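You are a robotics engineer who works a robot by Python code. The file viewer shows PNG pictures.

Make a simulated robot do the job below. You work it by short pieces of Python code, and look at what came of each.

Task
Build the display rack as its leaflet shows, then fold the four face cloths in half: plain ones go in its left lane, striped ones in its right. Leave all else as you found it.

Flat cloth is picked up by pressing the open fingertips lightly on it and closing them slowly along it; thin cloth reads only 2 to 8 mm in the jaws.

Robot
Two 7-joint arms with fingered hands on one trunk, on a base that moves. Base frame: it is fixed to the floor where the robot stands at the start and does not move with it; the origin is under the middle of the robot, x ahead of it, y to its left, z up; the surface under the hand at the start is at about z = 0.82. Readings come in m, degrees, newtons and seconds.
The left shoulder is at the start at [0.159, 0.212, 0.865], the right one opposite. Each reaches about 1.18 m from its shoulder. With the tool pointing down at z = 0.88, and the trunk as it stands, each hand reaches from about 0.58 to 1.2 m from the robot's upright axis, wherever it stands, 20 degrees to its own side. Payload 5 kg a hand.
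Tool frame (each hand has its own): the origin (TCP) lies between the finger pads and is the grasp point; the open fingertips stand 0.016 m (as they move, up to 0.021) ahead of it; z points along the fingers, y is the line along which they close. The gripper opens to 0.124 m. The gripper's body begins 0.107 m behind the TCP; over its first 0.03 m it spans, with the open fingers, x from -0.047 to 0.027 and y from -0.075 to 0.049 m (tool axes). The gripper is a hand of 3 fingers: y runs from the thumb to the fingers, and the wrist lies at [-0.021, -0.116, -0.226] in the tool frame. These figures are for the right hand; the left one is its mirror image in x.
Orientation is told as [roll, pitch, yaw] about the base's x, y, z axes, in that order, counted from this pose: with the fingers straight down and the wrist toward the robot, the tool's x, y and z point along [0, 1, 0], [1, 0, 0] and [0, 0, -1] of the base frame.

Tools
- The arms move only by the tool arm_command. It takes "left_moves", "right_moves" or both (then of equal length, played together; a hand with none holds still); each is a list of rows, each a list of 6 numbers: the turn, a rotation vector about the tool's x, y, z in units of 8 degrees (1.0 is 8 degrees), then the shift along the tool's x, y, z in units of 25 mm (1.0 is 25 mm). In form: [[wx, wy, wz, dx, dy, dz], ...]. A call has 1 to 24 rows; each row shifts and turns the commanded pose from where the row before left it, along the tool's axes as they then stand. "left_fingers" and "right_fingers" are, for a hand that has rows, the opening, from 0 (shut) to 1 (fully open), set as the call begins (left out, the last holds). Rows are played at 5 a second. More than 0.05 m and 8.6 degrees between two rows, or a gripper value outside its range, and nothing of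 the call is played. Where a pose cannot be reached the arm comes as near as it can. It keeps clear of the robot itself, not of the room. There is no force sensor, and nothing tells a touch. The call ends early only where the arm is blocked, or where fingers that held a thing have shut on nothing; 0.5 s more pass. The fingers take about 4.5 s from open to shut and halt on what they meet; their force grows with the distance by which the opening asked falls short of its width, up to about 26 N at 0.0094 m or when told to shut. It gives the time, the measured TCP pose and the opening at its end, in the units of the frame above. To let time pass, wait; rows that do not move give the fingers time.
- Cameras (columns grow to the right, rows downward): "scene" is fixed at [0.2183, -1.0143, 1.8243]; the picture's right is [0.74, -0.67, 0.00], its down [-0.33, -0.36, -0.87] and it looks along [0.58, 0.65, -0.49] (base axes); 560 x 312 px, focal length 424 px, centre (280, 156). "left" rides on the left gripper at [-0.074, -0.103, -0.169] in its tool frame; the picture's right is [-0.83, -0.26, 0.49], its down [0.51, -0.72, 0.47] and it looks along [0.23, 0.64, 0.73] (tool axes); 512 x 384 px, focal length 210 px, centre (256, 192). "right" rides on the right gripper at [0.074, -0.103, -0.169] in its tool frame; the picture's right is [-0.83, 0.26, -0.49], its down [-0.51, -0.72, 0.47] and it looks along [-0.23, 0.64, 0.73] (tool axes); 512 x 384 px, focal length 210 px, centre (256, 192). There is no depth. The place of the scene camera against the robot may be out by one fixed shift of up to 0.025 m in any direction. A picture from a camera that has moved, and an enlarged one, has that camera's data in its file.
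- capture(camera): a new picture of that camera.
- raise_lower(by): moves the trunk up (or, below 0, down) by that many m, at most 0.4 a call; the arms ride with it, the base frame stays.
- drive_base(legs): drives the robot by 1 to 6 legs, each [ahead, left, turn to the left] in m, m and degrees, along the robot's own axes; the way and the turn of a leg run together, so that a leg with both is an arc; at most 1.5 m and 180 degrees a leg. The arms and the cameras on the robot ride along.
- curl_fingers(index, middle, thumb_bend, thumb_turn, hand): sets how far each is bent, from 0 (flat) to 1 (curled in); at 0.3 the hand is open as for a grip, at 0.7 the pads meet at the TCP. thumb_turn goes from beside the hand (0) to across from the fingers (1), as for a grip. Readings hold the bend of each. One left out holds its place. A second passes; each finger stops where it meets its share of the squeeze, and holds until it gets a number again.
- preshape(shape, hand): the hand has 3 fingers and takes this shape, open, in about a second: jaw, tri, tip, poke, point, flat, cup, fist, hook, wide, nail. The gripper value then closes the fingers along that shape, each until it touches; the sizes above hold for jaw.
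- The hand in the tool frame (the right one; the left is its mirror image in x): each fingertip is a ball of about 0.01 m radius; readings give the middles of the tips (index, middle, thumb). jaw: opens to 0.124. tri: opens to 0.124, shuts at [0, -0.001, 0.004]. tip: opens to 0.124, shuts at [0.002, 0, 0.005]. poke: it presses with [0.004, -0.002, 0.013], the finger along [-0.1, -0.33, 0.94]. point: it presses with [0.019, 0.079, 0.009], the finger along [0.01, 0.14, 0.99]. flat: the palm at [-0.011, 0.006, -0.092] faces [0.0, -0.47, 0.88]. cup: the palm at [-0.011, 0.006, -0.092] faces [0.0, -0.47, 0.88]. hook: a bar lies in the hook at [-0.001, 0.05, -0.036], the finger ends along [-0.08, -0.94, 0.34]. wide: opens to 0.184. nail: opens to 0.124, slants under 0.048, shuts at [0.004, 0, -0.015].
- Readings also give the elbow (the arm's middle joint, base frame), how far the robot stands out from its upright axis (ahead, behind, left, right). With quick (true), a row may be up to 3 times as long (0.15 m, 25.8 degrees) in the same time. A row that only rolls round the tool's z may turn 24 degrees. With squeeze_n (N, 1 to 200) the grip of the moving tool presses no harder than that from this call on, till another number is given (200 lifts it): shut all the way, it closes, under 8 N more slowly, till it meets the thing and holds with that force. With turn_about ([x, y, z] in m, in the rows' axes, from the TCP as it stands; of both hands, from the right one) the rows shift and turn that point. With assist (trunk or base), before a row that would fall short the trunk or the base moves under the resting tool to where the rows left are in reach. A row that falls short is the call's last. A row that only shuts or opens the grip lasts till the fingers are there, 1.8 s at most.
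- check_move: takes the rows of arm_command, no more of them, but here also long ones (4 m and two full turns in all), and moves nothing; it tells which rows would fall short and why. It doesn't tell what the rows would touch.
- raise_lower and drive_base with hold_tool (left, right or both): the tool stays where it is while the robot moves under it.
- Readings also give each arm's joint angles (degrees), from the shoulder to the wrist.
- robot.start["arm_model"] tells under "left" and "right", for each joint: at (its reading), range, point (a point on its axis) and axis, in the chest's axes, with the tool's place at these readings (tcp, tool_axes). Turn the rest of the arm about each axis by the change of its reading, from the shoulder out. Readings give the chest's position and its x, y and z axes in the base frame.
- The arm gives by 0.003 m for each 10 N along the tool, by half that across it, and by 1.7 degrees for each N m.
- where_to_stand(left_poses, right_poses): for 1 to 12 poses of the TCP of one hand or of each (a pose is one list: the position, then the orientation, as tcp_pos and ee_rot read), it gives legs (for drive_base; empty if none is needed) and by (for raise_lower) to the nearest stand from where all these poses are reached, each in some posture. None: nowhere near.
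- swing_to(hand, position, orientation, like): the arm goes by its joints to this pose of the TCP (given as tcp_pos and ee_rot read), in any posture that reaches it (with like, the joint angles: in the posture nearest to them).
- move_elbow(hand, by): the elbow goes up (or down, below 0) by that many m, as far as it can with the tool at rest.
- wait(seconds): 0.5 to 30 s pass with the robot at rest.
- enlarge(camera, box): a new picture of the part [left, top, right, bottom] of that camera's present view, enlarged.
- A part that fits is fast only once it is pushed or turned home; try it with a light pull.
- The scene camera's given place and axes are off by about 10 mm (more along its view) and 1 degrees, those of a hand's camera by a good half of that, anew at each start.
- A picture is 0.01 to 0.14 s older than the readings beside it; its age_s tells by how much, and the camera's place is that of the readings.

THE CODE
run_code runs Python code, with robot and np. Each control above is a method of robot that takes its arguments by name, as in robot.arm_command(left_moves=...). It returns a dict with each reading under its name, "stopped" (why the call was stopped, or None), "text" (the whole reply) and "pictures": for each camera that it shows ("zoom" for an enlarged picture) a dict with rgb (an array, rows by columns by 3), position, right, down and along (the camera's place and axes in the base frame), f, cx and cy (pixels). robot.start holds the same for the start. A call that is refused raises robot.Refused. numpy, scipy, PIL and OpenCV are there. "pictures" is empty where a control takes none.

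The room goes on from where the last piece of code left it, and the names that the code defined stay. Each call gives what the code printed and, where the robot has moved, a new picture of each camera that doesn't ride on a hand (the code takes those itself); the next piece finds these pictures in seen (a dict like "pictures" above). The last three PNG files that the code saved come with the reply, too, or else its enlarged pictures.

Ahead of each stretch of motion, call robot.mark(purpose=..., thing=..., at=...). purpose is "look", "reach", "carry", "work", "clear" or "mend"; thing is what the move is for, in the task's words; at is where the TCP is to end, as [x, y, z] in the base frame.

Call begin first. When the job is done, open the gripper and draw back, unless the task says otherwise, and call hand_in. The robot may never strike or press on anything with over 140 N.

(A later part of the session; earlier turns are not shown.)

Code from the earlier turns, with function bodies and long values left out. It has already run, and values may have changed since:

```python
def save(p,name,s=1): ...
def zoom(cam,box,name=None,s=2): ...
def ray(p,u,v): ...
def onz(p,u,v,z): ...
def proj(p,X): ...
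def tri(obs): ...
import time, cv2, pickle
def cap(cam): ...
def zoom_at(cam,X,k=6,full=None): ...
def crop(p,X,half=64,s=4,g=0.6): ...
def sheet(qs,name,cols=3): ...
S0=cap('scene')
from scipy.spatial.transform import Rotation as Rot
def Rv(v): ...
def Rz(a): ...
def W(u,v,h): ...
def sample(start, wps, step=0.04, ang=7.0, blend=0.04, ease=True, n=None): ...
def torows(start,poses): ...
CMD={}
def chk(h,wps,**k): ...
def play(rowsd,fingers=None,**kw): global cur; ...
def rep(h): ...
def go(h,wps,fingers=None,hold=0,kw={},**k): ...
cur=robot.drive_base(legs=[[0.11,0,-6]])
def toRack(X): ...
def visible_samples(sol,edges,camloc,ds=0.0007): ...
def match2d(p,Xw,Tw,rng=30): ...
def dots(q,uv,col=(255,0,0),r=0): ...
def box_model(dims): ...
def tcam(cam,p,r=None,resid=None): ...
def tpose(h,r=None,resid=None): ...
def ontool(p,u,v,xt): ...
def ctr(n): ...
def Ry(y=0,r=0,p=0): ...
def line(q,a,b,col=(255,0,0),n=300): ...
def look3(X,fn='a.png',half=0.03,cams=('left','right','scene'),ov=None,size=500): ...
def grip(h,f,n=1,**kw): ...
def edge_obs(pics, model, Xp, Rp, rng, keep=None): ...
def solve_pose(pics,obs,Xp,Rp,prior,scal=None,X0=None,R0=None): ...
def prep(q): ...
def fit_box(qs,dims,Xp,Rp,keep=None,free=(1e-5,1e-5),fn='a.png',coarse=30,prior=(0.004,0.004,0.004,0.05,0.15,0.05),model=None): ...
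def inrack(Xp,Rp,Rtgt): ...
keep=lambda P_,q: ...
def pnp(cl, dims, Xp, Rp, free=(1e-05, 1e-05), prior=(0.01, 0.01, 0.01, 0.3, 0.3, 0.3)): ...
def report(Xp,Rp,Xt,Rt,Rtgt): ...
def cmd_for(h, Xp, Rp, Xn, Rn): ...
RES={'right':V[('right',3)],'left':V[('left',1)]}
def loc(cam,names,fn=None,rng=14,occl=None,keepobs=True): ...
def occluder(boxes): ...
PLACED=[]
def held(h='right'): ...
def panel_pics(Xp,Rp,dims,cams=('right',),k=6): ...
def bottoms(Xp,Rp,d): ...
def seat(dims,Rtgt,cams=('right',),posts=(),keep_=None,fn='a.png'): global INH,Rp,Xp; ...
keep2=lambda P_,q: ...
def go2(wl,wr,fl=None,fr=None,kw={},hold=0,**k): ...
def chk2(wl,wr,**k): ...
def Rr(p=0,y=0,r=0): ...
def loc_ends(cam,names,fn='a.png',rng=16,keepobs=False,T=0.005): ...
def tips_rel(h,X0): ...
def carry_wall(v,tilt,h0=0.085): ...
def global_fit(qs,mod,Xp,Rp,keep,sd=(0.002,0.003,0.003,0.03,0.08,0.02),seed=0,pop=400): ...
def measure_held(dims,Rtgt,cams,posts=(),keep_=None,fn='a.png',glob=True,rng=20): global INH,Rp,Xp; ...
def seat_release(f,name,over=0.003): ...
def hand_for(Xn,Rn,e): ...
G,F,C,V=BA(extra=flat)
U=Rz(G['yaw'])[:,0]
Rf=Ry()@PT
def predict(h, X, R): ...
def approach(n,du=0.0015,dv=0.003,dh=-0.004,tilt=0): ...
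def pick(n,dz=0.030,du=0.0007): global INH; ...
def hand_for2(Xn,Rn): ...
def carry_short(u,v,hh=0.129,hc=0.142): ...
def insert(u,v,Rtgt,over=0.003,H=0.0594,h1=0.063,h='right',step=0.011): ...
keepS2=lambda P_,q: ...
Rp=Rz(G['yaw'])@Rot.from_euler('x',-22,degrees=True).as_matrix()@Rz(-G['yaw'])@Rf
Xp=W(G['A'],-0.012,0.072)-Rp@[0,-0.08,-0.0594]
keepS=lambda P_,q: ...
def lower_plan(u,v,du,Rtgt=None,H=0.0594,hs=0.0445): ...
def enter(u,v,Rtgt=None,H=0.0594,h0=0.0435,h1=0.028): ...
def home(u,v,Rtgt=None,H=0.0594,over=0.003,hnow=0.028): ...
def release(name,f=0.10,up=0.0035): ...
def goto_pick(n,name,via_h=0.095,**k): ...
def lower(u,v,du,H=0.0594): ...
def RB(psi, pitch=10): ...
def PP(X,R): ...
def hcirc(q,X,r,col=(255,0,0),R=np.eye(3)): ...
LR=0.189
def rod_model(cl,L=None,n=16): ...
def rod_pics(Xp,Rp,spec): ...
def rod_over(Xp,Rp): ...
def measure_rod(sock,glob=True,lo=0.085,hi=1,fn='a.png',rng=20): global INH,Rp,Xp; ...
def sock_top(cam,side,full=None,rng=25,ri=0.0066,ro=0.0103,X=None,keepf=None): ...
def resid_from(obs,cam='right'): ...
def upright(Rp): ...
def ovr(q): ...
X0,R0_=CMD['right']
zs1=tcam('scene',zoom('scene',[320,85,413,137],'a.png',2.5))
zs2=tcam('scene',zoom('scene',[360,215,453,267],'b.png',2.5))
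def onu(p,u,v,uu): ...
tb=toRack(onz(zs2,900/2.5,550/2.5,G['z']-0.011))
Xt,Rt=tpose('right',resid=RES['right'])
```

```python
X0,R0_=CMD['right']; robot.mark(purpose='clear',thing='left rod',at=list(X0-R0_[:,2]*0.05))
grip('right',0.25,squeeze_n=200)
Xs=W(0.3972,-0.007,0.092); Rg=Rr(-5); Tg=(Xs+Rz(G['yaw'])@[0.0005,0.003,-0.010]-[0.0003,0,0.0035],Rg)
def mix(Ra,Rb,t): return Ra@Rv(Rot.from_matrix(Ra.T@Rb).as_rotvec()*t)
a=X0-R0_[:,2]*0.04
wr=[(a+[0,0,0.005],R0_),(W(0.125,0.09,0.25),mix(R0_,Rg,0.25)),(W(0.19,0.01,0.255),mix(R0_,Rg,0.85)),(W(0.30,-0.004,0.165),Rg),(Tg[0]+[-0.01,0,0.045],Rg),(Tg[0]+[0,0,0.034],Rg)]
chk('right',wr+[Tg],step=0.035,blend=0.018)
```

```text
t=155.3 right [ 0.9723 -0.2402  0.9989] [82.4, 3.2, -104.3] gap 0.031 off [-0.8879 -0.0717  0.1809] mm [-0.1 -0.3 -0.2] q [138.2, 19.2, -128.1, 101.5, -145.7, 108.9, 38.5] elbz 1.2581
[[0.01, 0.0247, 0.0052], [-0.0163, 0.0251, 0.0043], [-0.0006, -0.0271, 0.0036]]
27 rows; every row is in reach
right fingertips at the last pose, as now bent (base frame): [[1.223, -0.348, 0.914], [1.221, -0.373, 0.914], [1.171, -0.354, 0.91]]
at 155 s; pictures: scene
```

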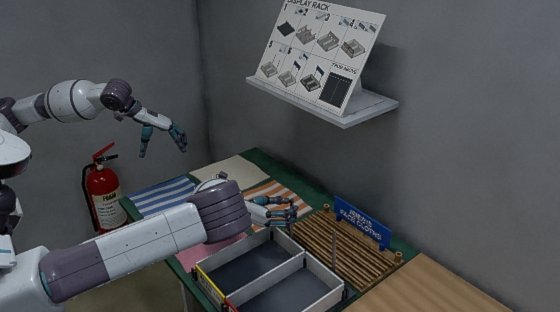

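```python
robot.mark(purpose='reach',thing='sign',at=list(Tg[0]))
ps=sample(CMD['right'],wr,step=0.035,blend=0.018); rows=torows(CMD['right'],ps); print(len(rows))
ok=play({'right':rows[:9]}) and play({'right':rows[9:]},{'right':0.15}); CMD['right']=ps[-1]; rep('right')
RES['right']=np.zeros(6)
o1,q1=sock_top('right','L',X=W(0.398,0.159,0.022),ri=0.0063); sheet([q1],'b.png',cols=1)
loc_ends('right',['sign+'],T=0.006)
print(cur['right_fingertips']); print(tips_rel('right',ctr('sign')))
save(cap('right'),'c.png',2)
```

```text
26
t=161.5 right [ 1.1971 -0.3555  0.9512] [-0.1, -5.2, -3.1] gap 0.017 off [-0.7148 -1.4482  2.063 ] mm [-0.1 -0.2 -0. ] q [128.1, 20.9, -105.5, 37.8, -88.5, 45.0, -161.6] elbz 1.189
right sock [-1.7  1.8] 3.21
sign+ [ 2.9 -0.2] 3.12; 
resid [-0.3  0.4 -0.1] [0.   0.   0.02] px [-0.1  0. ]
[[0.0085, 0.0194, 0.005], [-0.0156, 0.0183, 0.0047], [-0.0004, -0.0195, 0.0037]]
[[ 20.1  11.3  23.6]
 [ 19.  -12.8  23.9]
 [-18.7   2.3  21.3]]
at 162 s; pictures: scene, b.png, a.png, c.png
```

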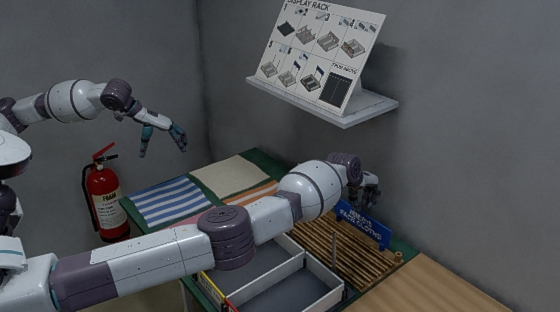

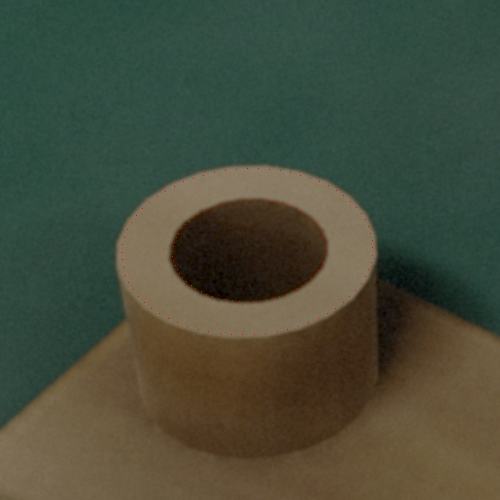

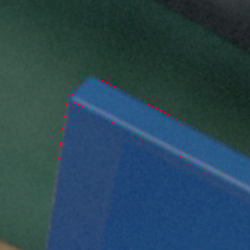

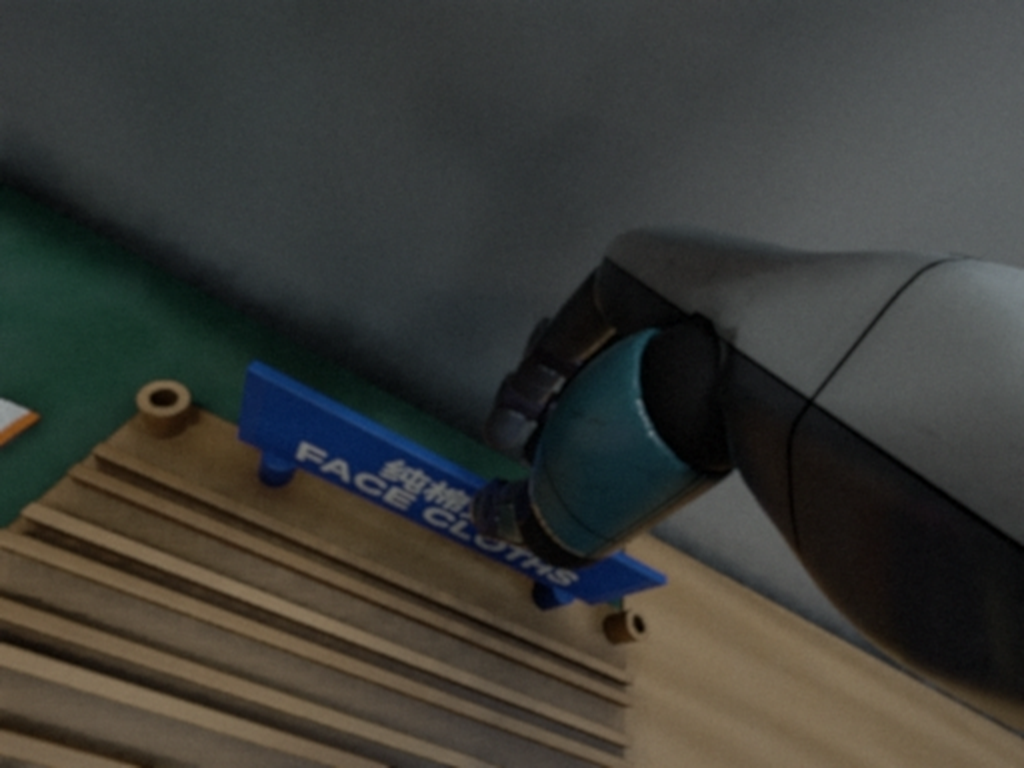

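```python
DG=np.array([0.0058,0.2502,0.0697])
pick('sign',dz=0.036,du=-0.0005)
X0,R0_=CMD['right']; robot.mark(purpose='carry',thing='sign',at=list(W(G['su'],0,0.25)))
go('right',[(X0+[0,0,0.034],R0_)],step=0.008)
keepG=lambda P_,q:np.abs(P_[:,1])>0.065
measure_held(DG,Rf,('right','scene'),keep_=keepG)
```

```text
t=162.9 right [ 1.1971 -0.3555  0.9142] [-0.2, -5.3, -3.1] gap 0.017 off [-0.2155 -1.4751  1.063 ] mm [-0.2 -0.3 -0. ] q [125.8, 20.9, -105.9, 38.0, -89.7, 42.6, -160.6] elbz 1.1709
[[ 20.3  11.3 -13.3]
 [ 19.2 -12.8 -13. ]
 [-18.6   2.3 -15.7]]
t=164.4 right [ 1.1969 -0.3556  0.9144] [-0.2, -5.3, -3.1] gap 0.0 off [-0.4155 -1.5751  1.263 ] mm [-0.2 -0.3 -0. ] q [125.8, 20.9, -105.9, 38.0, -89.7, 42.6, -160.6] elbz 1.1709
[[0.0092, 0.0087, 0.0049], [-0.0151, 0.0097, 0.0051], [0.0, -0.0107, 0.004]]
t=166.1 right [ 1.196  -0.3559  0.9473] [-0.2, -5.3, -3.1] gap 0.0 off [-1.3155 -1.8751  0.163 ] mm [-0.2 -0.3 -0. ] q [128.4, 21.1, -107.3, 38.5, -87.6, 44.1, -160.9] elbz 1.1909
global [np.float64(0.768), np.float64(0.768), np.float64(0.768), np.float64(0.768)]
fit n 68 med px 0.45 sd mm [0.11 0.16 0.14] deg [0.09 0.07 0.06] dims [0.0058 0.2502 0.0697]
in tool mm [-2.4  0.5 -9.7] deg [5.46 0.93 0.29]
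in rack [ 0.3955 -0.0069  0.1239] [ 0.56 -0.01 -0.21]
bottom corner [395.9 118.9  55.4]
bottom corner [ 395.  -131.3   53. ]
at 166 s; pictures: scene, a.png
```

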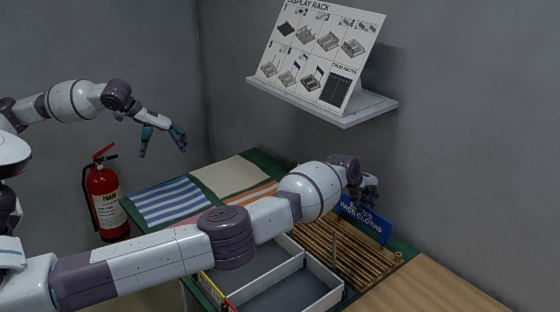

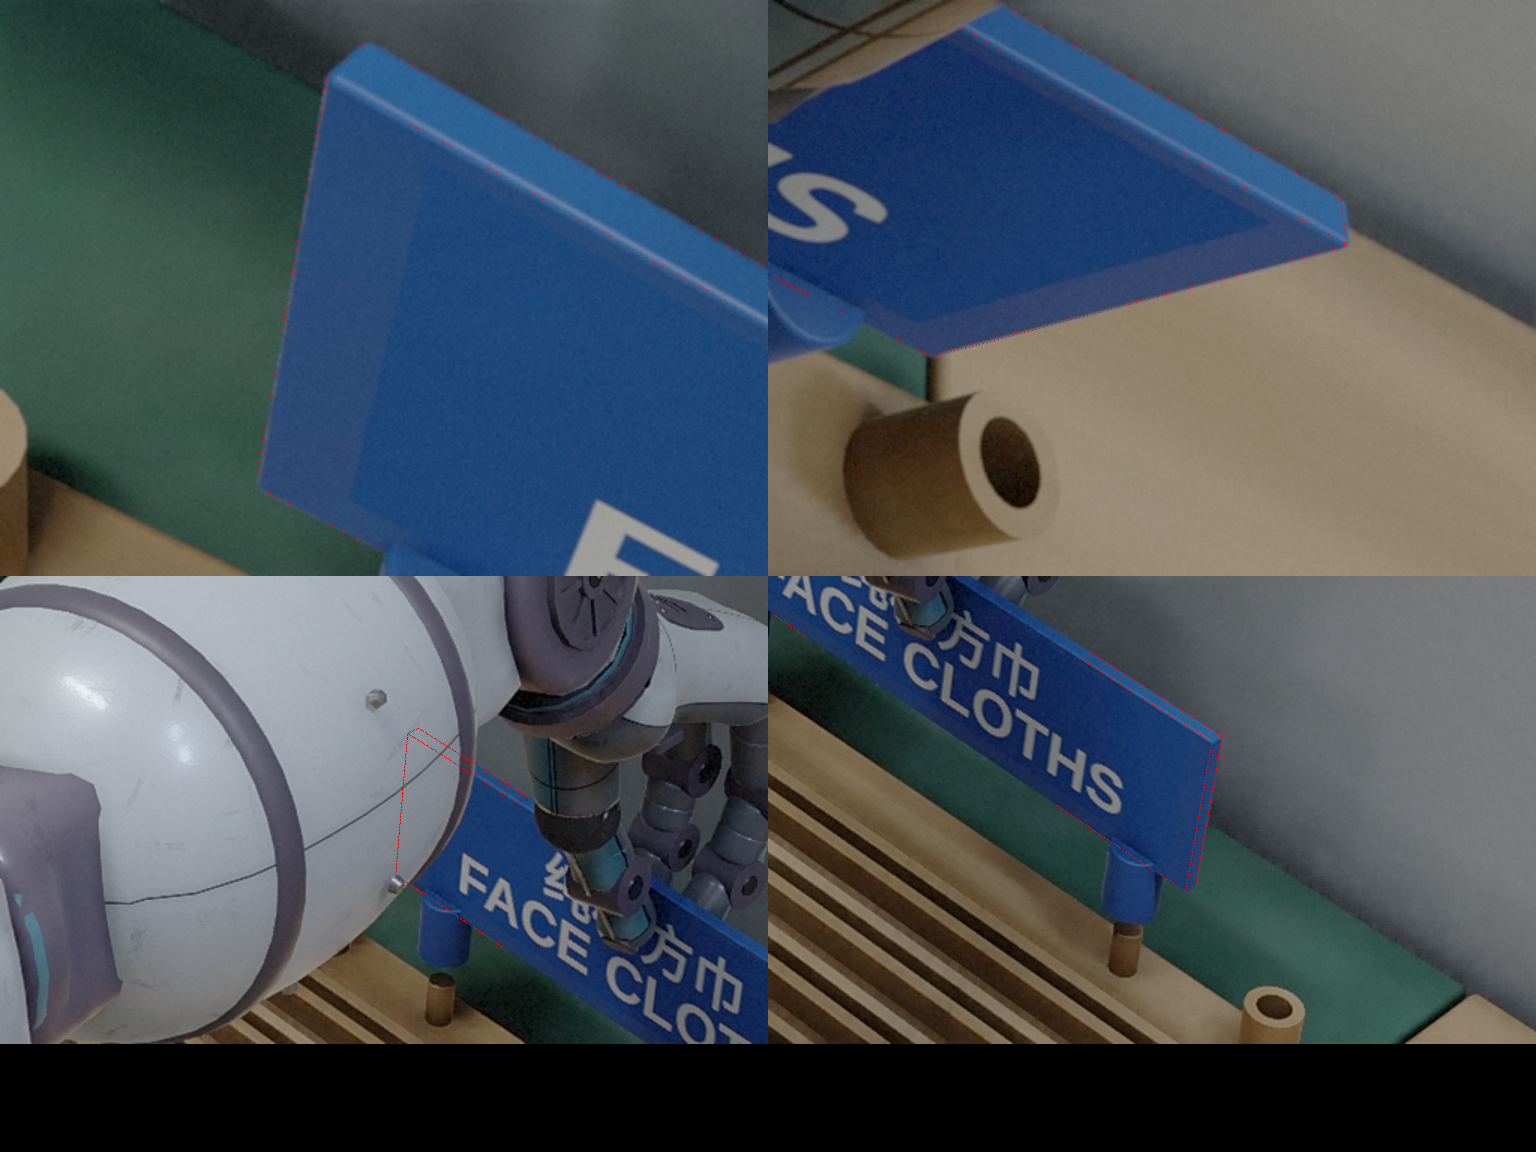

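```python
wp=[hand_for2(W(u,v,h),Rf) for u,v,h in((0.385,-0.007,0.132),(0.33,-0.005,0.155),(0.24,-0.001,0.25),(0.203,0,0.293))]
chk('right',wp+[hand_for2(W(0.174,0,0.293),Rf),hand_for2(W(0.174,0,0.255),Rf)],step=0.03,blend=0.01)
go('right',wp,step=0.024,blend=0.015)
save(cap('right'),'c.png',2)
save(zoom_at('scene',proj(tcam('scene',S0),W(0.18,0,0.22)),3.3,S0),'b.png',2.5)
```

```text
13 rows; every row is in reach
right fingertips at the last pose, as now bent (base frame): [[0.984, -0.329, 1.075], [0.984, -0.353, 1.075], [0.964, -0.336, 1.075]]
t=169.0 right [ 1.0036 -0.3397  1.1165] [-0.8, -5.5, -3.1] gap 0.0 off [-1.6767 -0.6998 -0.2139] mm [-0.1 -0.3 -0.4] q [151.9, 43.2, -113.2, 86.4, -98.2, 56.6, -135.2] elbz 1.324
at 169 s; pictures: scene, c.png, b.png
```

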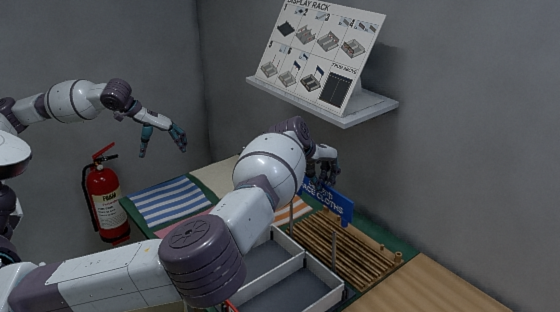

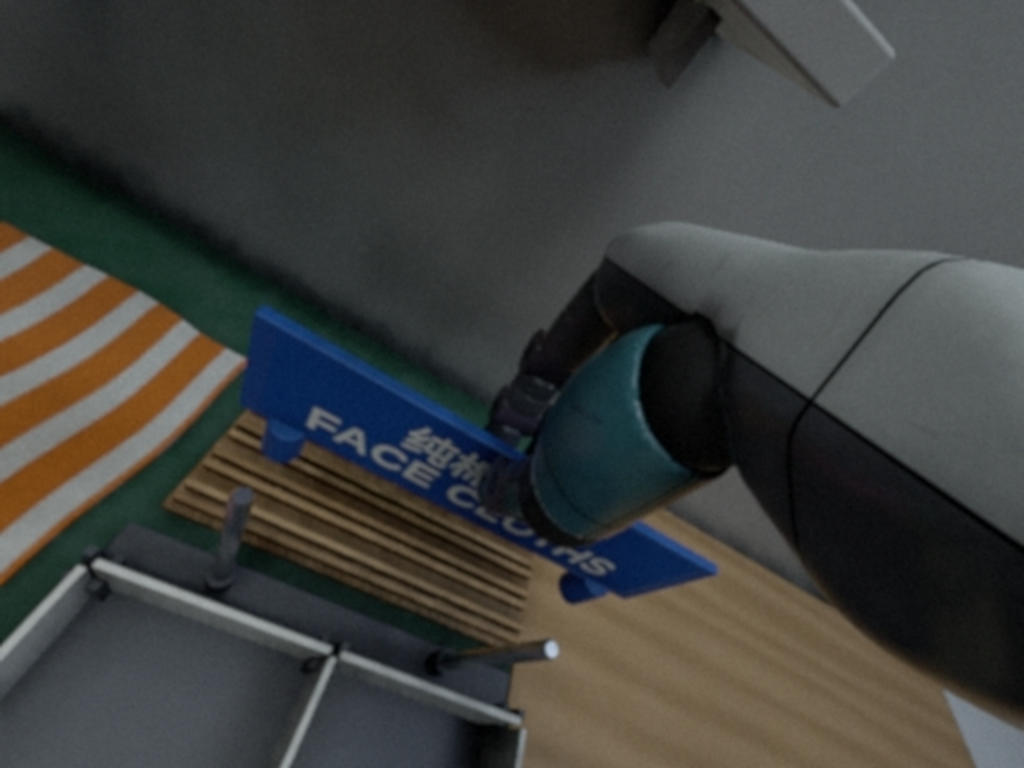

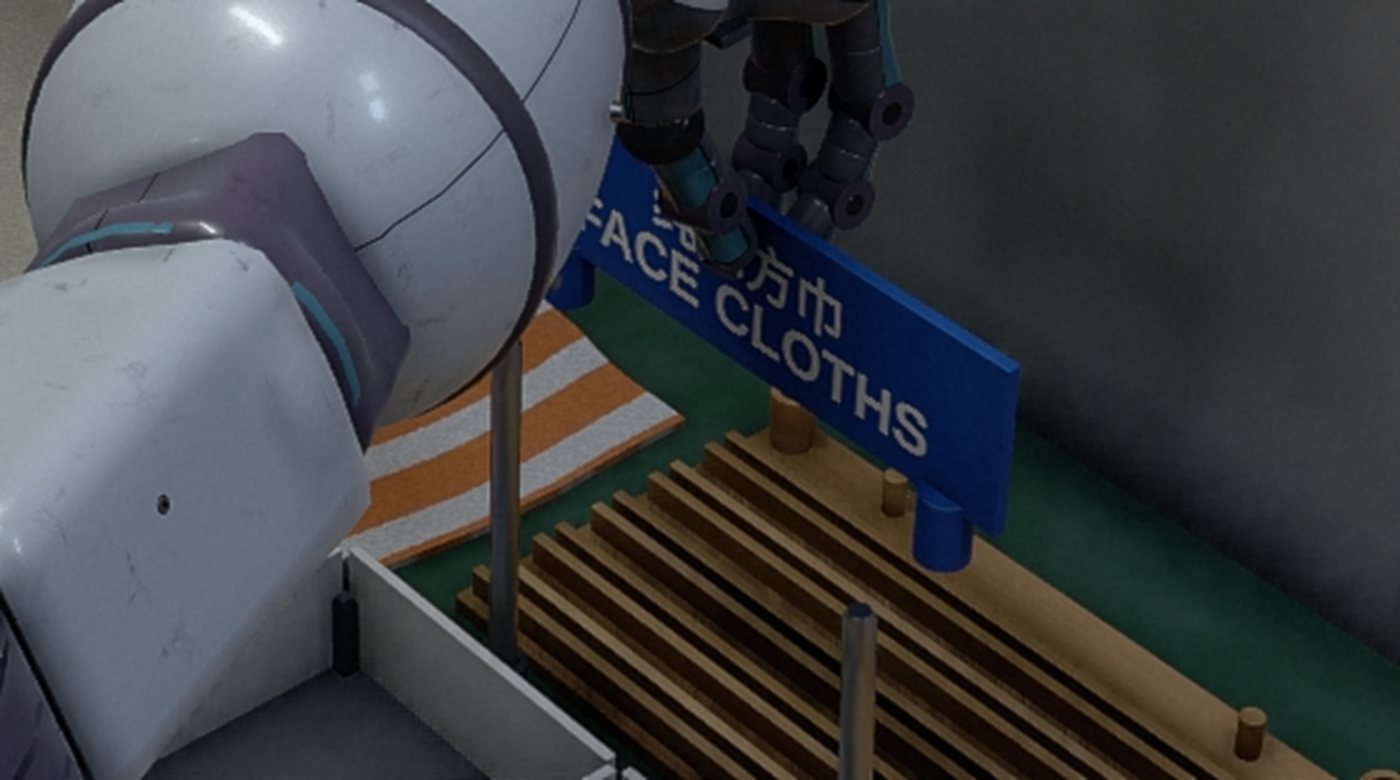

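```python
RES['right']=np.zeros(6); full=cap('right')
loc('right',['BL','BM','BR'],'b.png',rng=10,occl=occluder(PLACED),keepobs=False)
measure_held(DG,Rf,('right','scene'),keep_=keepG,fn=None)
def rodtop(cam,X,rng=30):
    full=cap(cam); fc=tcam(cam,full,resid=RES.get(cam)); cl=fc['position']-X
    sol,ed=rod_model(cl,L=0.03); Pp,T=visible_samples(sol,ed,cl,ds=0.0004); m=Pp[:,2]>-0.016; Pp,T=Pp[m],T[m]
    w=np.r_[np.arange(len(Pp)),np.where(Pp[:,2]>-1e-4)[0]]; Pp,T=Pp[w],T[w]
    z=zoom_at(cam,proj(fc,X),6,full); zc=tcam(cam,z,resid=RES.get(cam)); sh,ql,uv=match2d(zc,Pp+X,T,rng)
    half=int(max(30,np.ptp(uv,axis=0).max()*0.9)); q=crop(zc,uv.mean(0)+sh,half,200/half)
    dots(q,(uv+sh-[zc['cx'],zc['cy']])*200/half+[q['cx'],q['cy']]); q['rgb']=cv2.resize(q['rgb'],(400,400))
    return (zc,*(proj(zc,X)+sh)),q
TOP={}; qs=[]; ob={}
for s,sg in(('L',1),('R',-1)):
    ob[s],q=rodtop('right',W(G['su'],sg*G['sv'],0.189),40); qs.append(q); TOP[s]=onz(*ob[s],G['z']+0.189); print(s,(toRack(TOP[s])*1000).round(1))
o,q=rodtop('scene',TOP['R'],12); qs.append(q); X,e_=tri([o,ob['R']]); print('R by two',(toRack(X)*1000).round(1),e_)
sheet(qs,'a.png')
def sleeves(Xp,Rp): return {s:Xp+Rp@[0,sg*0.1001,-0.0957] for s,sg in(('L',1),('R',-1))}
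def ovs(q):
    for s,X in sleeves(Xp,Rp).items(): hcirc(q,X,0.0103,R=Rp); hcirc(q,X+Rp[:,2]*0.028,0.0103,R=Rp); hcirc(q,TOP[s],0.0039,(0,255,0))
S_=sleeves(Xp,Rp); print({s:(toRack(X)*1000).round(1) for s,X in S_.items()})
qa=[]
for cam,s in(('right','L'),('right','R'),('scene','R')):
    qa+=look3(S_[s]+[0,0,0.008],'tmp.png',half=0.028,cams=(cam,),ov=None)
qa=[]
for cam,s in(('right','L'),('right','R'),('scene','R')):
    f_=cap(cam); z=tcam(cam,zoom_at(cam,proj(tcam(cam,f_,resid=RES.get(cam)),S_[s]),6,f_),resid=RES.get(cam)); hp=100 if cam=='right' else 62.5; q=crop(z,S_[s]+[0,0,0.008],hp,250/hp); ovs(q); qa.append(q)
sheet(qa,'c.png');
```

```text
BL [2.7 7.3] q 1.59; BM [4.  4.9] q 1.65; BR [5.5 4.4] q 2.24; 
resid [ 0.5  0.5 -0.3] [ 0.19 -0.08 -0.07] px [ 0.1 -0.3 -0.   0.7 -0.2 -0.3]
global [np.float64(0.747), np.float64(0.746), np.float64(0.746), np.float64(0.745)]
fit n 67 med px 0.31 sd mm [0.1  0.16 0.13] deg [0.08 0.08 0.06] dims [0.0058 0.2502 0.0697]
in tool mm [-1.8  1.  -9. ] deg [5.52 0.31 0.74]
in rack [ 0.2033 -0.0008  0.2917] [-0.46 -0.32 -0.88]
bottom corner [205.6 123.8 221. ]
bottom corner [ 201.7 -126.4  223. ]
L [174.1 100.5 189. ]
R [166.8 -98.4 189. ]
R by two [166.5 -97.9 189.8] [6.890278320037664e-06, 6.890278319676386e-06]
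{'L': array([205.4,  98.5, 195.2]), 'R': array([ 202.3, -101.6,  196.8])}
at 169 s; pictures: a.png, tmp.png, c.png
```

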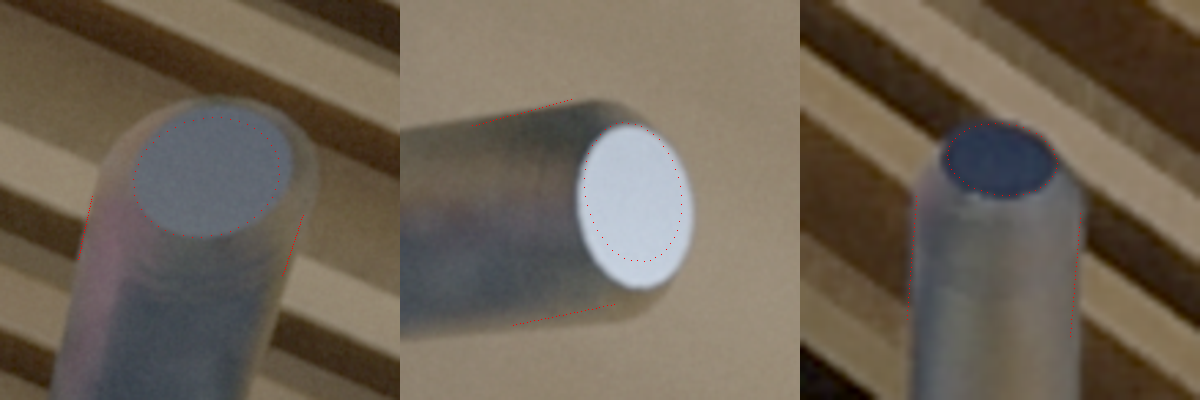

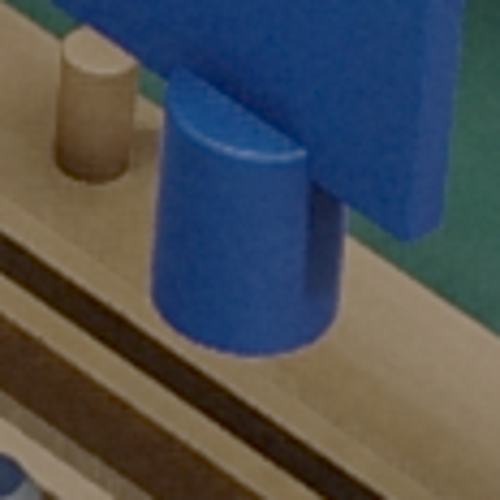

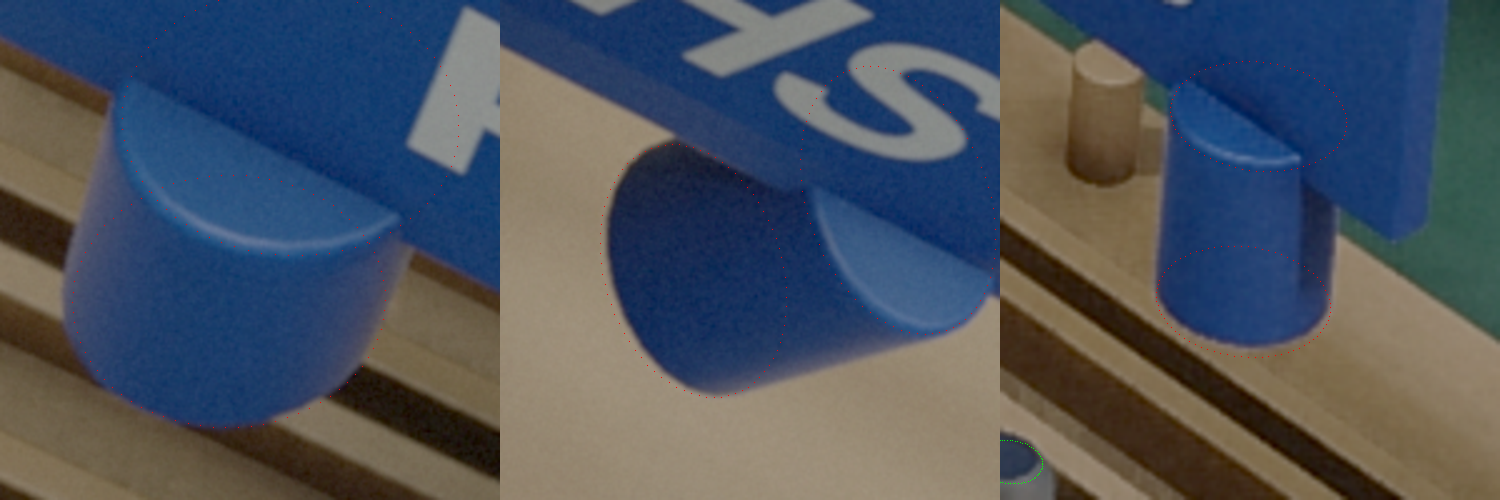

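```python
TOP['R']=W(0.1661,-0.0982,0.189); TOP['L']=W(0.1741,0.1005,0.189)
dv=TOP['L']-TOP['R']; ang=np.arctan2(dv[1],dv[0])-np.pi/2; Rs=Rz(ang); mid=(TOP['L']+TOP['R'])/2; print(np.degrees(ang-G['yaw']))
Ta=cmd_for('right',Xp,Rp,mid+U*0.008+[0,0,0.0957+0.006],Rs); T=cmd_for('right',Xp,Rp,mid+[0,0,0.0957+0.004],Rs)
go('right',[Ta,T],step=0.009,ang=1.5,blend=0.002)
loc('right',['BL','BM','BR'],None,rng=8,occl=occluder(PLACED),keepobs=False)
measure_held(DG,Rs,('right','scene'),keep_=keepG,fn=None,glob=False)
def sl_views(fn='c.png'):
    S_=sleeves(Xp,Rp); print({s:((X-TOP[s])@Rz(G['yaw'])*1000).round(1) for s,X in S_.items()}); qa=[]
    for cam,s in(('right','L'),('right','R'),('scene','R')):
        f_=cap(cam); z=tcam(cam,zoom_at(cam,proj(tcam(cam,f_,resid=RES.get(cam)),S_[s]),6,f_),resid=RES.get(cam)); hp=125 if cam=='right' else 62.5; q=crop(z,S_[s],hp,250/hp); ovs(q); qa.append(q)
    sheet(qa,fn)
sl_views()
```

```text
-2.305580299230255
t=170.5 right [ 0.9709 -0.3357  1.1141] [-0.5, -5.2, -4.3] gap 0.0 off [-1.3211 -0.4614  0.3917] mm [-0.2 -0.3 -0.1] q [152.4, 46.3, -112.0, 92.5, -100.9, 59.3, -130.8] elbz 1.319
BL [-1.8 -3.4] q 1.29; BM [-1.3 -2.9] q 1.51; BR [-0.7 -2. ] q 1.98; 
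resid [ 0.2  0.1 -0.9] [ 0.13 -0.04 -0.03] px [ 0.3  0.  -0.5  0. ]
fit n 65 med px 0.25 sd mm [0.07 0.11 0.09] deg [0.06 0.07 0.04] dims [0.0058 0.2502 0.0697]
in tool mm [-1.9  0.7 -9.4] deg [5.22 0.48 0.61]
in rack [0.1699 0.0009 0.289 ] [-0.06 -0.3   0.43]
bottom corner [174.3 125.9 219.2]
bottom corner [ 166.1 -124.2  219.4]
{'L': array([-0.5,  0.4,  4.2]), 'R': array([ 1. , -1. ,  4.3])}
at 171 s; pictures: scene, c.png
```

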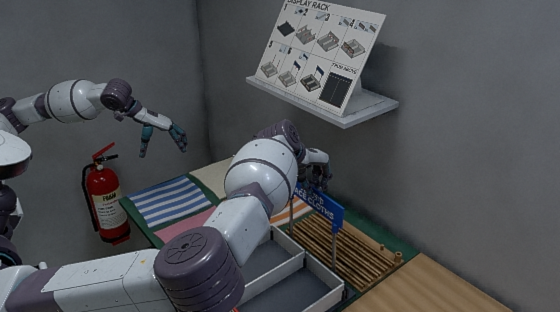

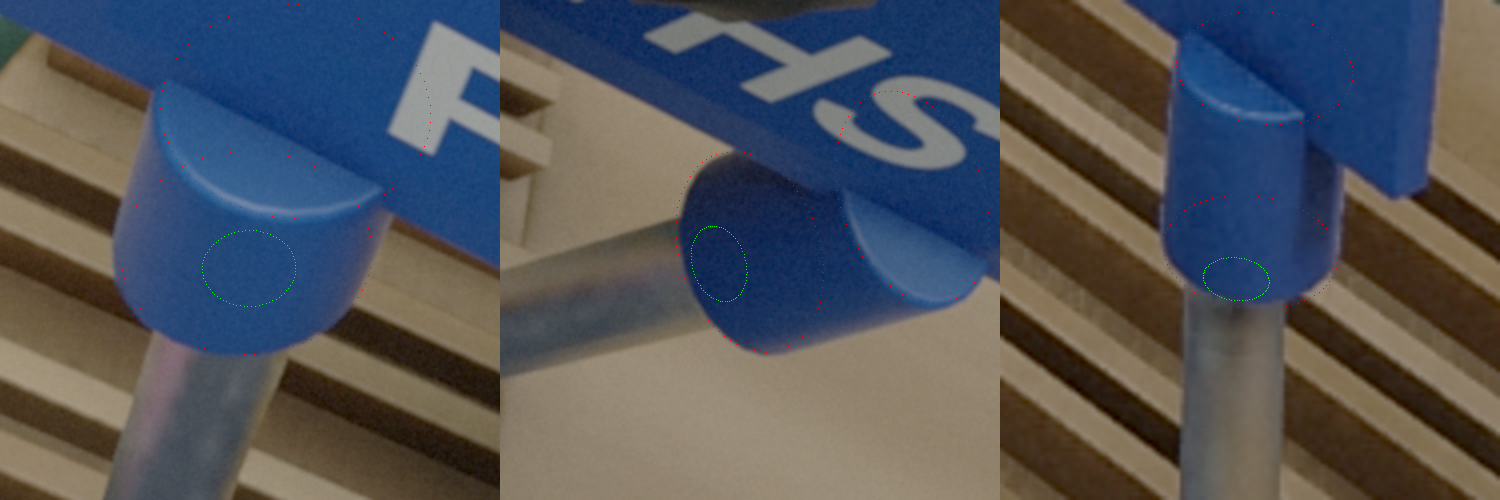

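```python
robot.mark(purpose='work',thing='sign onto the rods',at=list(CMD['right'][0]-[0,0,0.028]))
Rs2=Rz(np.radians(-0.1))@Rs; m2=mid+Rz(G['yaw'])@[-0.0002,0.0003,0]
ps=[cmd_for('right',Xp,Rp,m2+[0,0,0.0957+h],Rs2) for h in(0.003,0.0,-0.004,-0.009)]
play({'right':torows(CMD['right'],ps)}); CMD['right']=ps[-1]; rep('right')
measure_held(DG,Rs,('right','scene'),keep_=keepG,fn=None,glob=False); sl_views()
```

```text
t=171.8 right [ 0.9704 -0.3347  1.1019] [0.0, -4.8, -4.8] gap 0.0005 off [-1.8352  0.025   1.4562] mm [ 0.2 -0.3 -0. ] q [151.6, 46.4, -112.1, 92.9, -101.5, 58.9, -129.6] elbz 1.3139
fit n 53 med px 0.49 sd mm [0.45 0.48 0.57] deg [0.15 0.11 0.11] dims [0.0058 0.2502 0.0697]
in tool mm [-3.   0.7 -8.8] deg [3.61 0.84 1.04]
in rack [0.1695 0.0007 0.2762] [ 0.77 -1.54 -0.44]
bottom corner [177.3 126.6 208.4]
bottom corner [ 165.4 -123.3  204.7]
{'L': array([ 2.7,  1.5, -7. ]), 'R': array([ 1.2,  0.2, -9.9])}
at 172 s; pictures: scene, c.png
```

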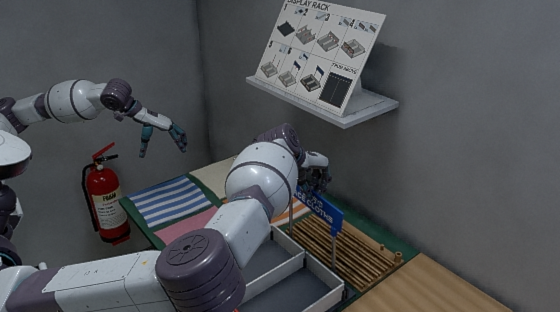

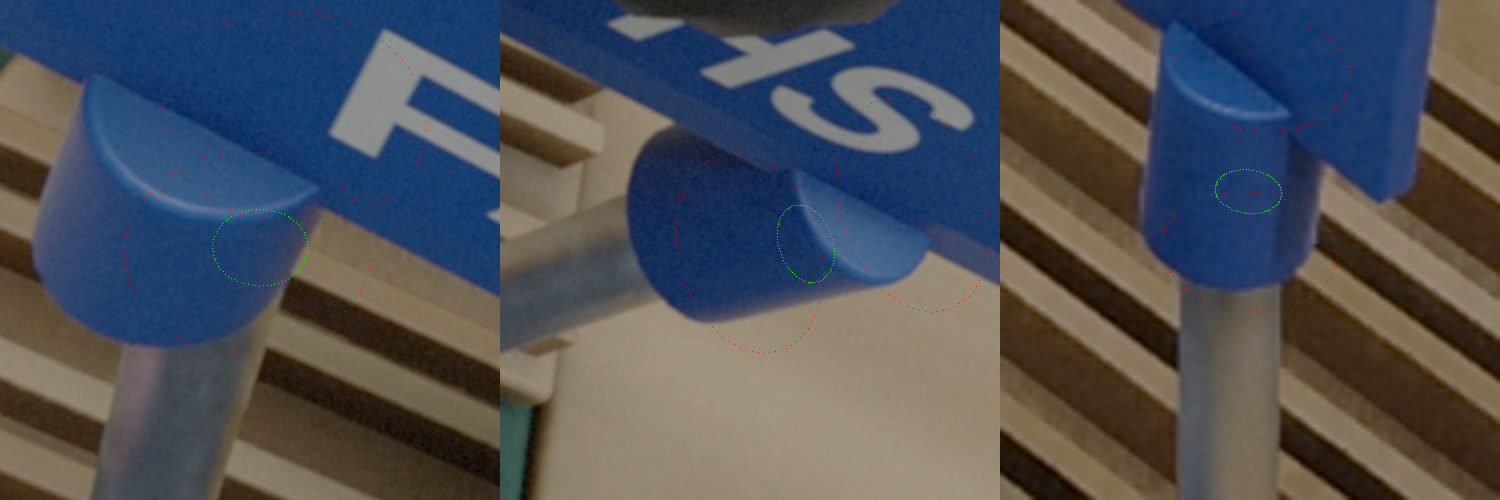

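```python
Xp,Rp=held(); qs=panel_pics(Xp,Rp,DG,('right','scene'))
Xp,Rp=global_fit(qs,lambda cl:box_model(DG),Xp,Rp,keepG,sd=(0.002,0.003,0.004,0.06,0.06,0.02),pop=700)
Xp,Rp,_=fit_box(qs,DG,Xp,Rp,keepG,coarse=0); Xt,Rt=tpose('right',resid=RES['right']); report(Xp,Rp,Xt,Rt,Rs); INH=(Rt.T@(Xp-Xt),Rt.T@Rp)
sl_views()
```

```text
global [np.float64(0.699), np.float64(0.699), np.float64(0.699), np.float64(0.698)]
fit n 71 med px 0.73 sd mm [0.09 0.11 0.12] deg [0.07 0.09 0.05] dims [0.0058 0.2502 0.0697]
in tool mm [-2.2  0.2 -9.7] deg [ 4.06  3.61 -0.87]
in rack [0.1689 0.0015 0.277 ] [ 3.47 -1.19  1.59]
{'L': array([-2.2,  6.7, -1.4]), 'R': array([  3.5,   5.6, -13.6])}
at 172 s; pictures: a.png, c.png
```

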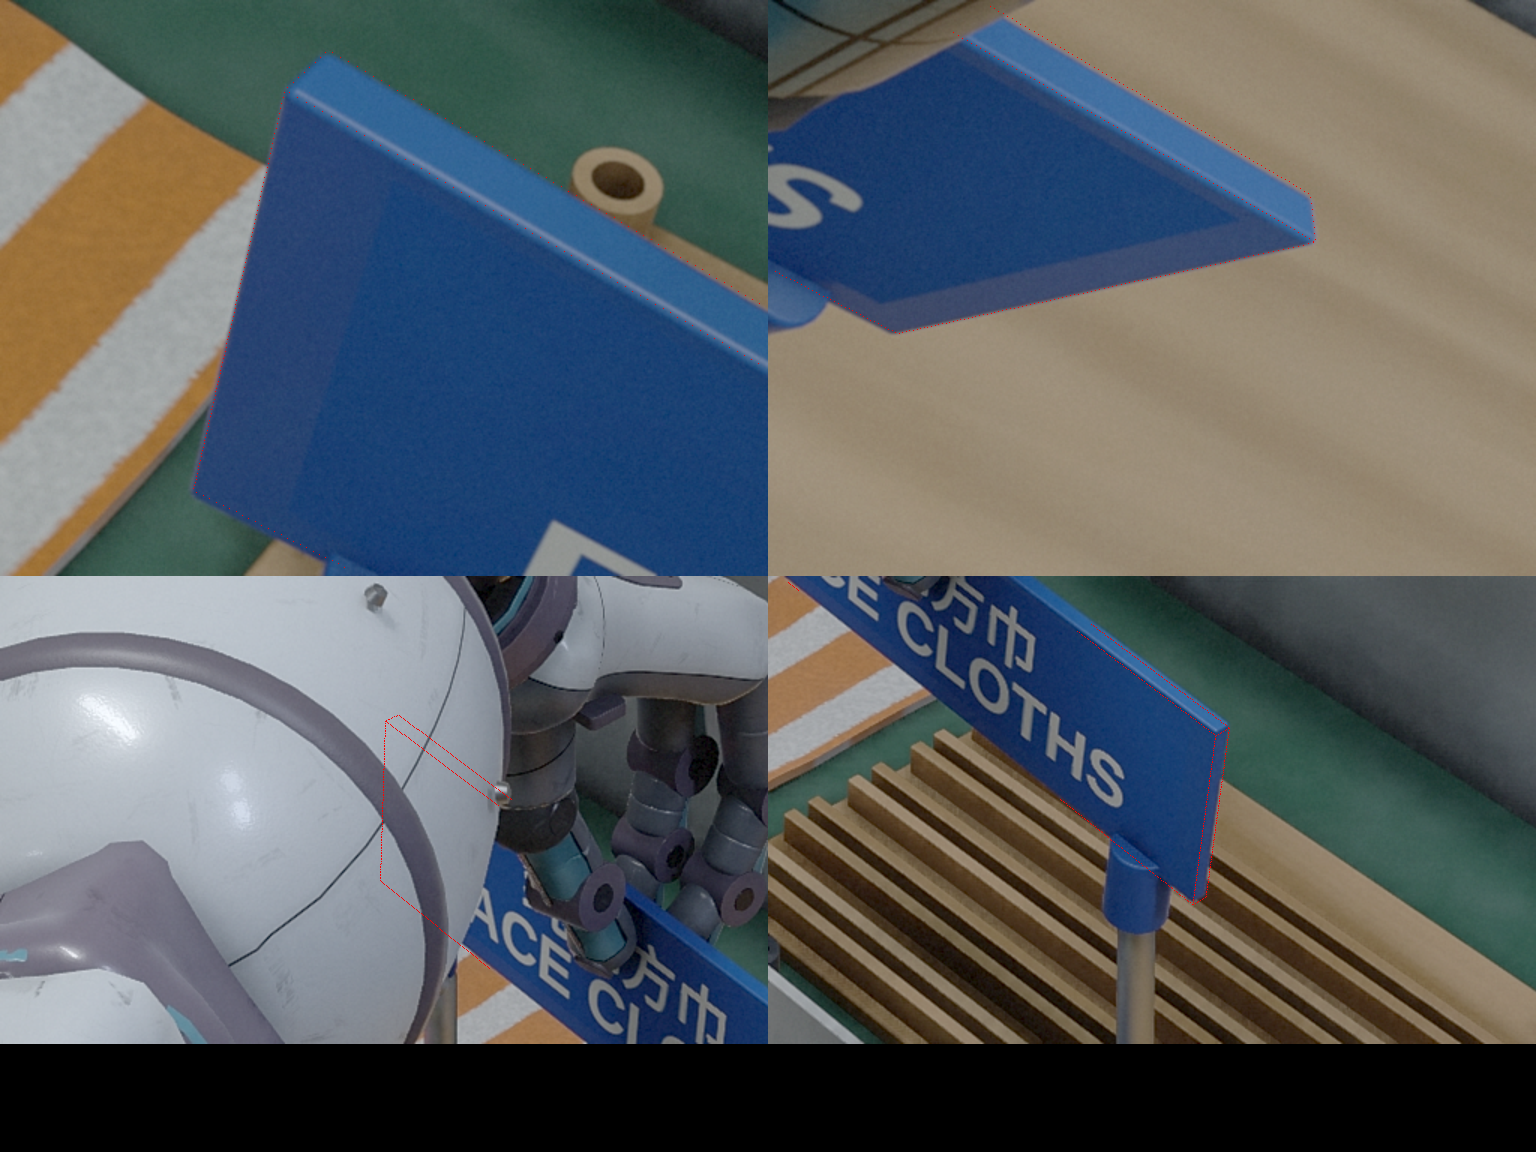

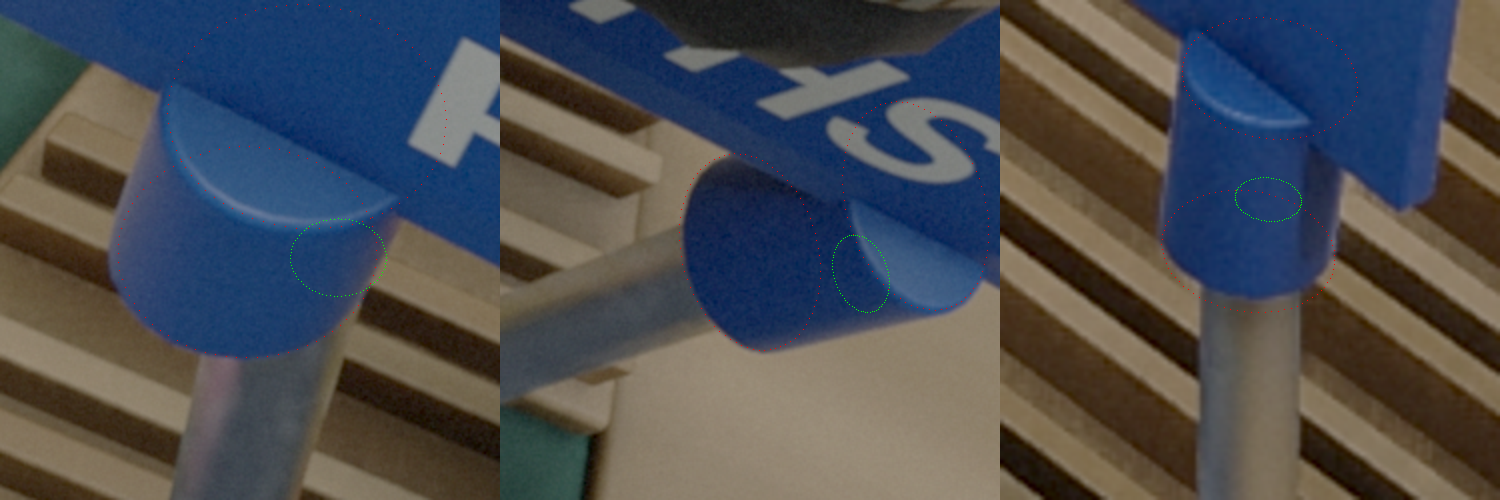

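```python
robot.mark(purpose='mend',thing='sign onto the rods',at=list(CMD['right'][0]))
X0,R0_=CMD['right']; go('right',[(X0+[0,0,0.0045],R0_)],n=2,ease=False)
Xp,Rp=held(); qs=panel_pics(Xp,Rp,DG,('right','scene'))
Xp,Rp=global_fit(qs,lambda cl:box_model(DG),Xp,Rp,keepG,sd=(0.001,0.002,0.002,0.03,0.03,0.02))
Xp,Rp,_=fit_box(qs,DG,Xp,Rp,keepG,coarse=0,fn=None); Xt,Rt=tpose('right',resid=RES['right']); report(Xp,Rp,Xt,Rt,Rs); INH=(Rt.T@(Xp-Xt),Rt.T@Rp)
sl_views()
qL=look3(W(G['su'],G['sv'],0.115),'a.png',half=0.10,cams=('left','scene'),size=780)
```

```text
t=172.5 right [ 0.9706 -0.3352  1.1046] [-0.1, -4.7, -4.8] gap 0.0003 off [-1.6352 -0.475  -0.3438] mm [ 0.1 -0.2 -0. ] q [151.7, 46.4, -111.9, 92.7, -101.3, 59.2, -129.9] elbz 1.315
global [np.float64(0.697), np.float64(0.697), np.float64(0.697), np.float64(0.697)]
fit n 67 med px 0.49 sd mm [0.1  0.14 0.13] deg [0.08 0.08 0.06] dims [0.0058 0.2502 0.0697]
in tool mm [-1.3  0.3 -9.3] deg [4.58 1.86 0.18]
in rack [0.1693 0.0019 0.2794] [ 1.69 -0.5   0.46]
{'L': array([-0.8,  4.2, -2.3]), 'R': array([ 0.8,  2.9, -8.2])}
at 173 s; pictures: scene, c.png, a.png
```

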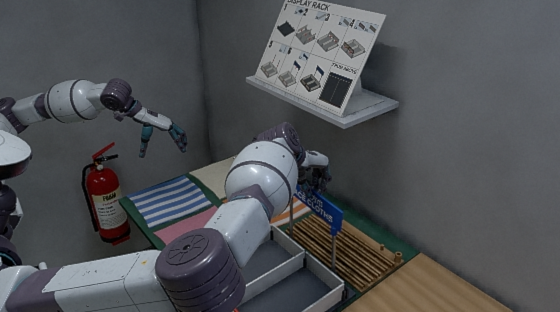

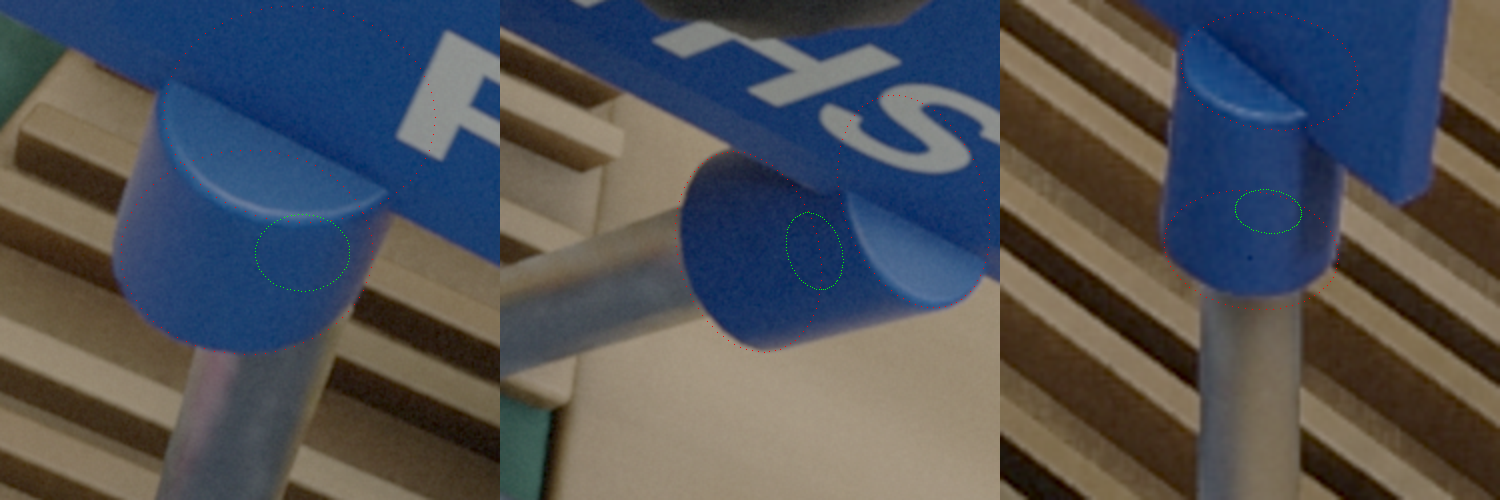

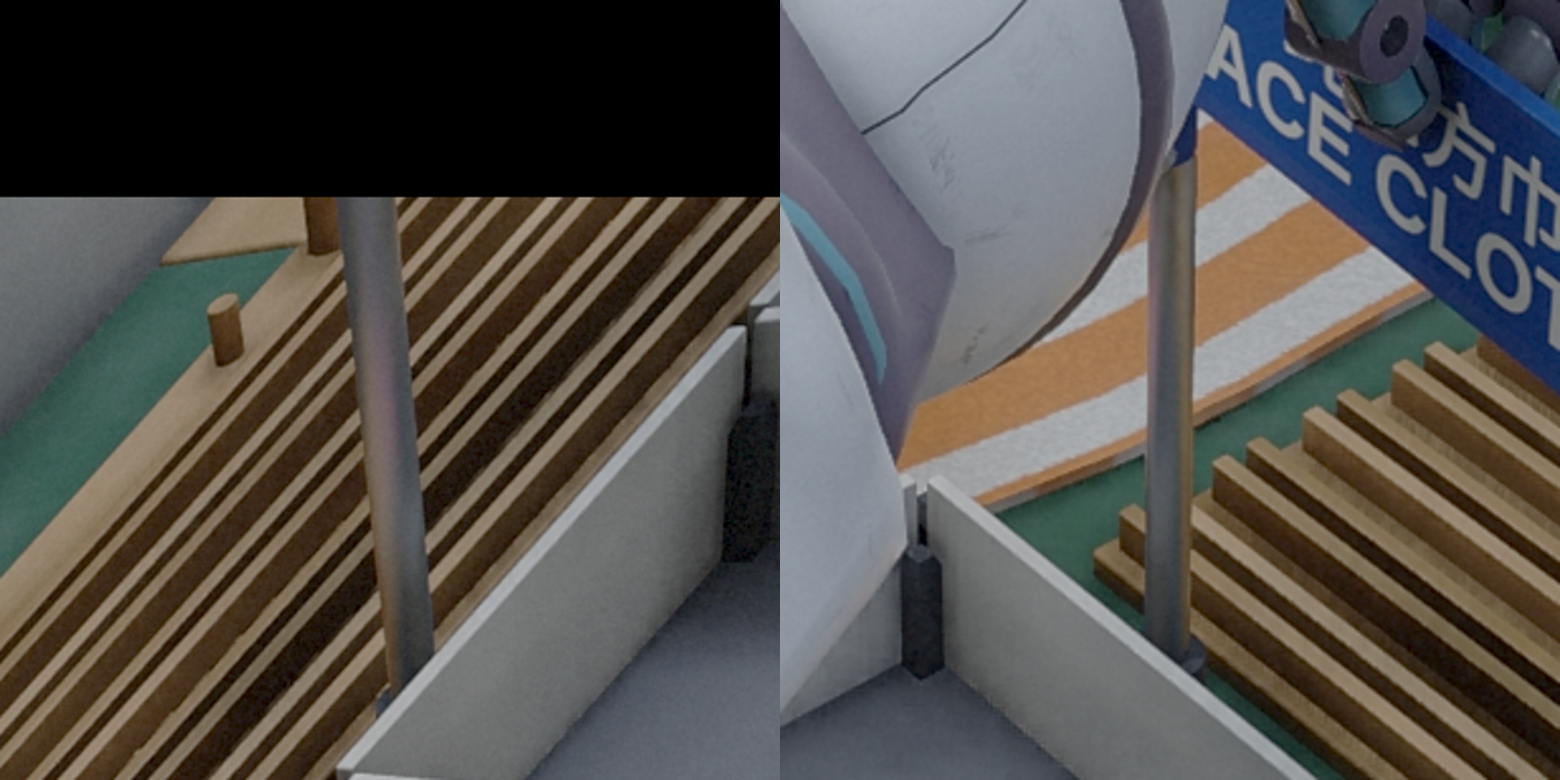

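```python
import inspect
sl_views('c.png')
p=cap('right'); save(p,'a.png',2)
p=cap('scene'); save(p,'b.png',2)
```

```text
{'L': array([-0.8,  4.2, -2.3]), 'R': array([ 0.8,  2.9, -8.2])}
at 173 s; pictures: c.png, a.png, b.png
```

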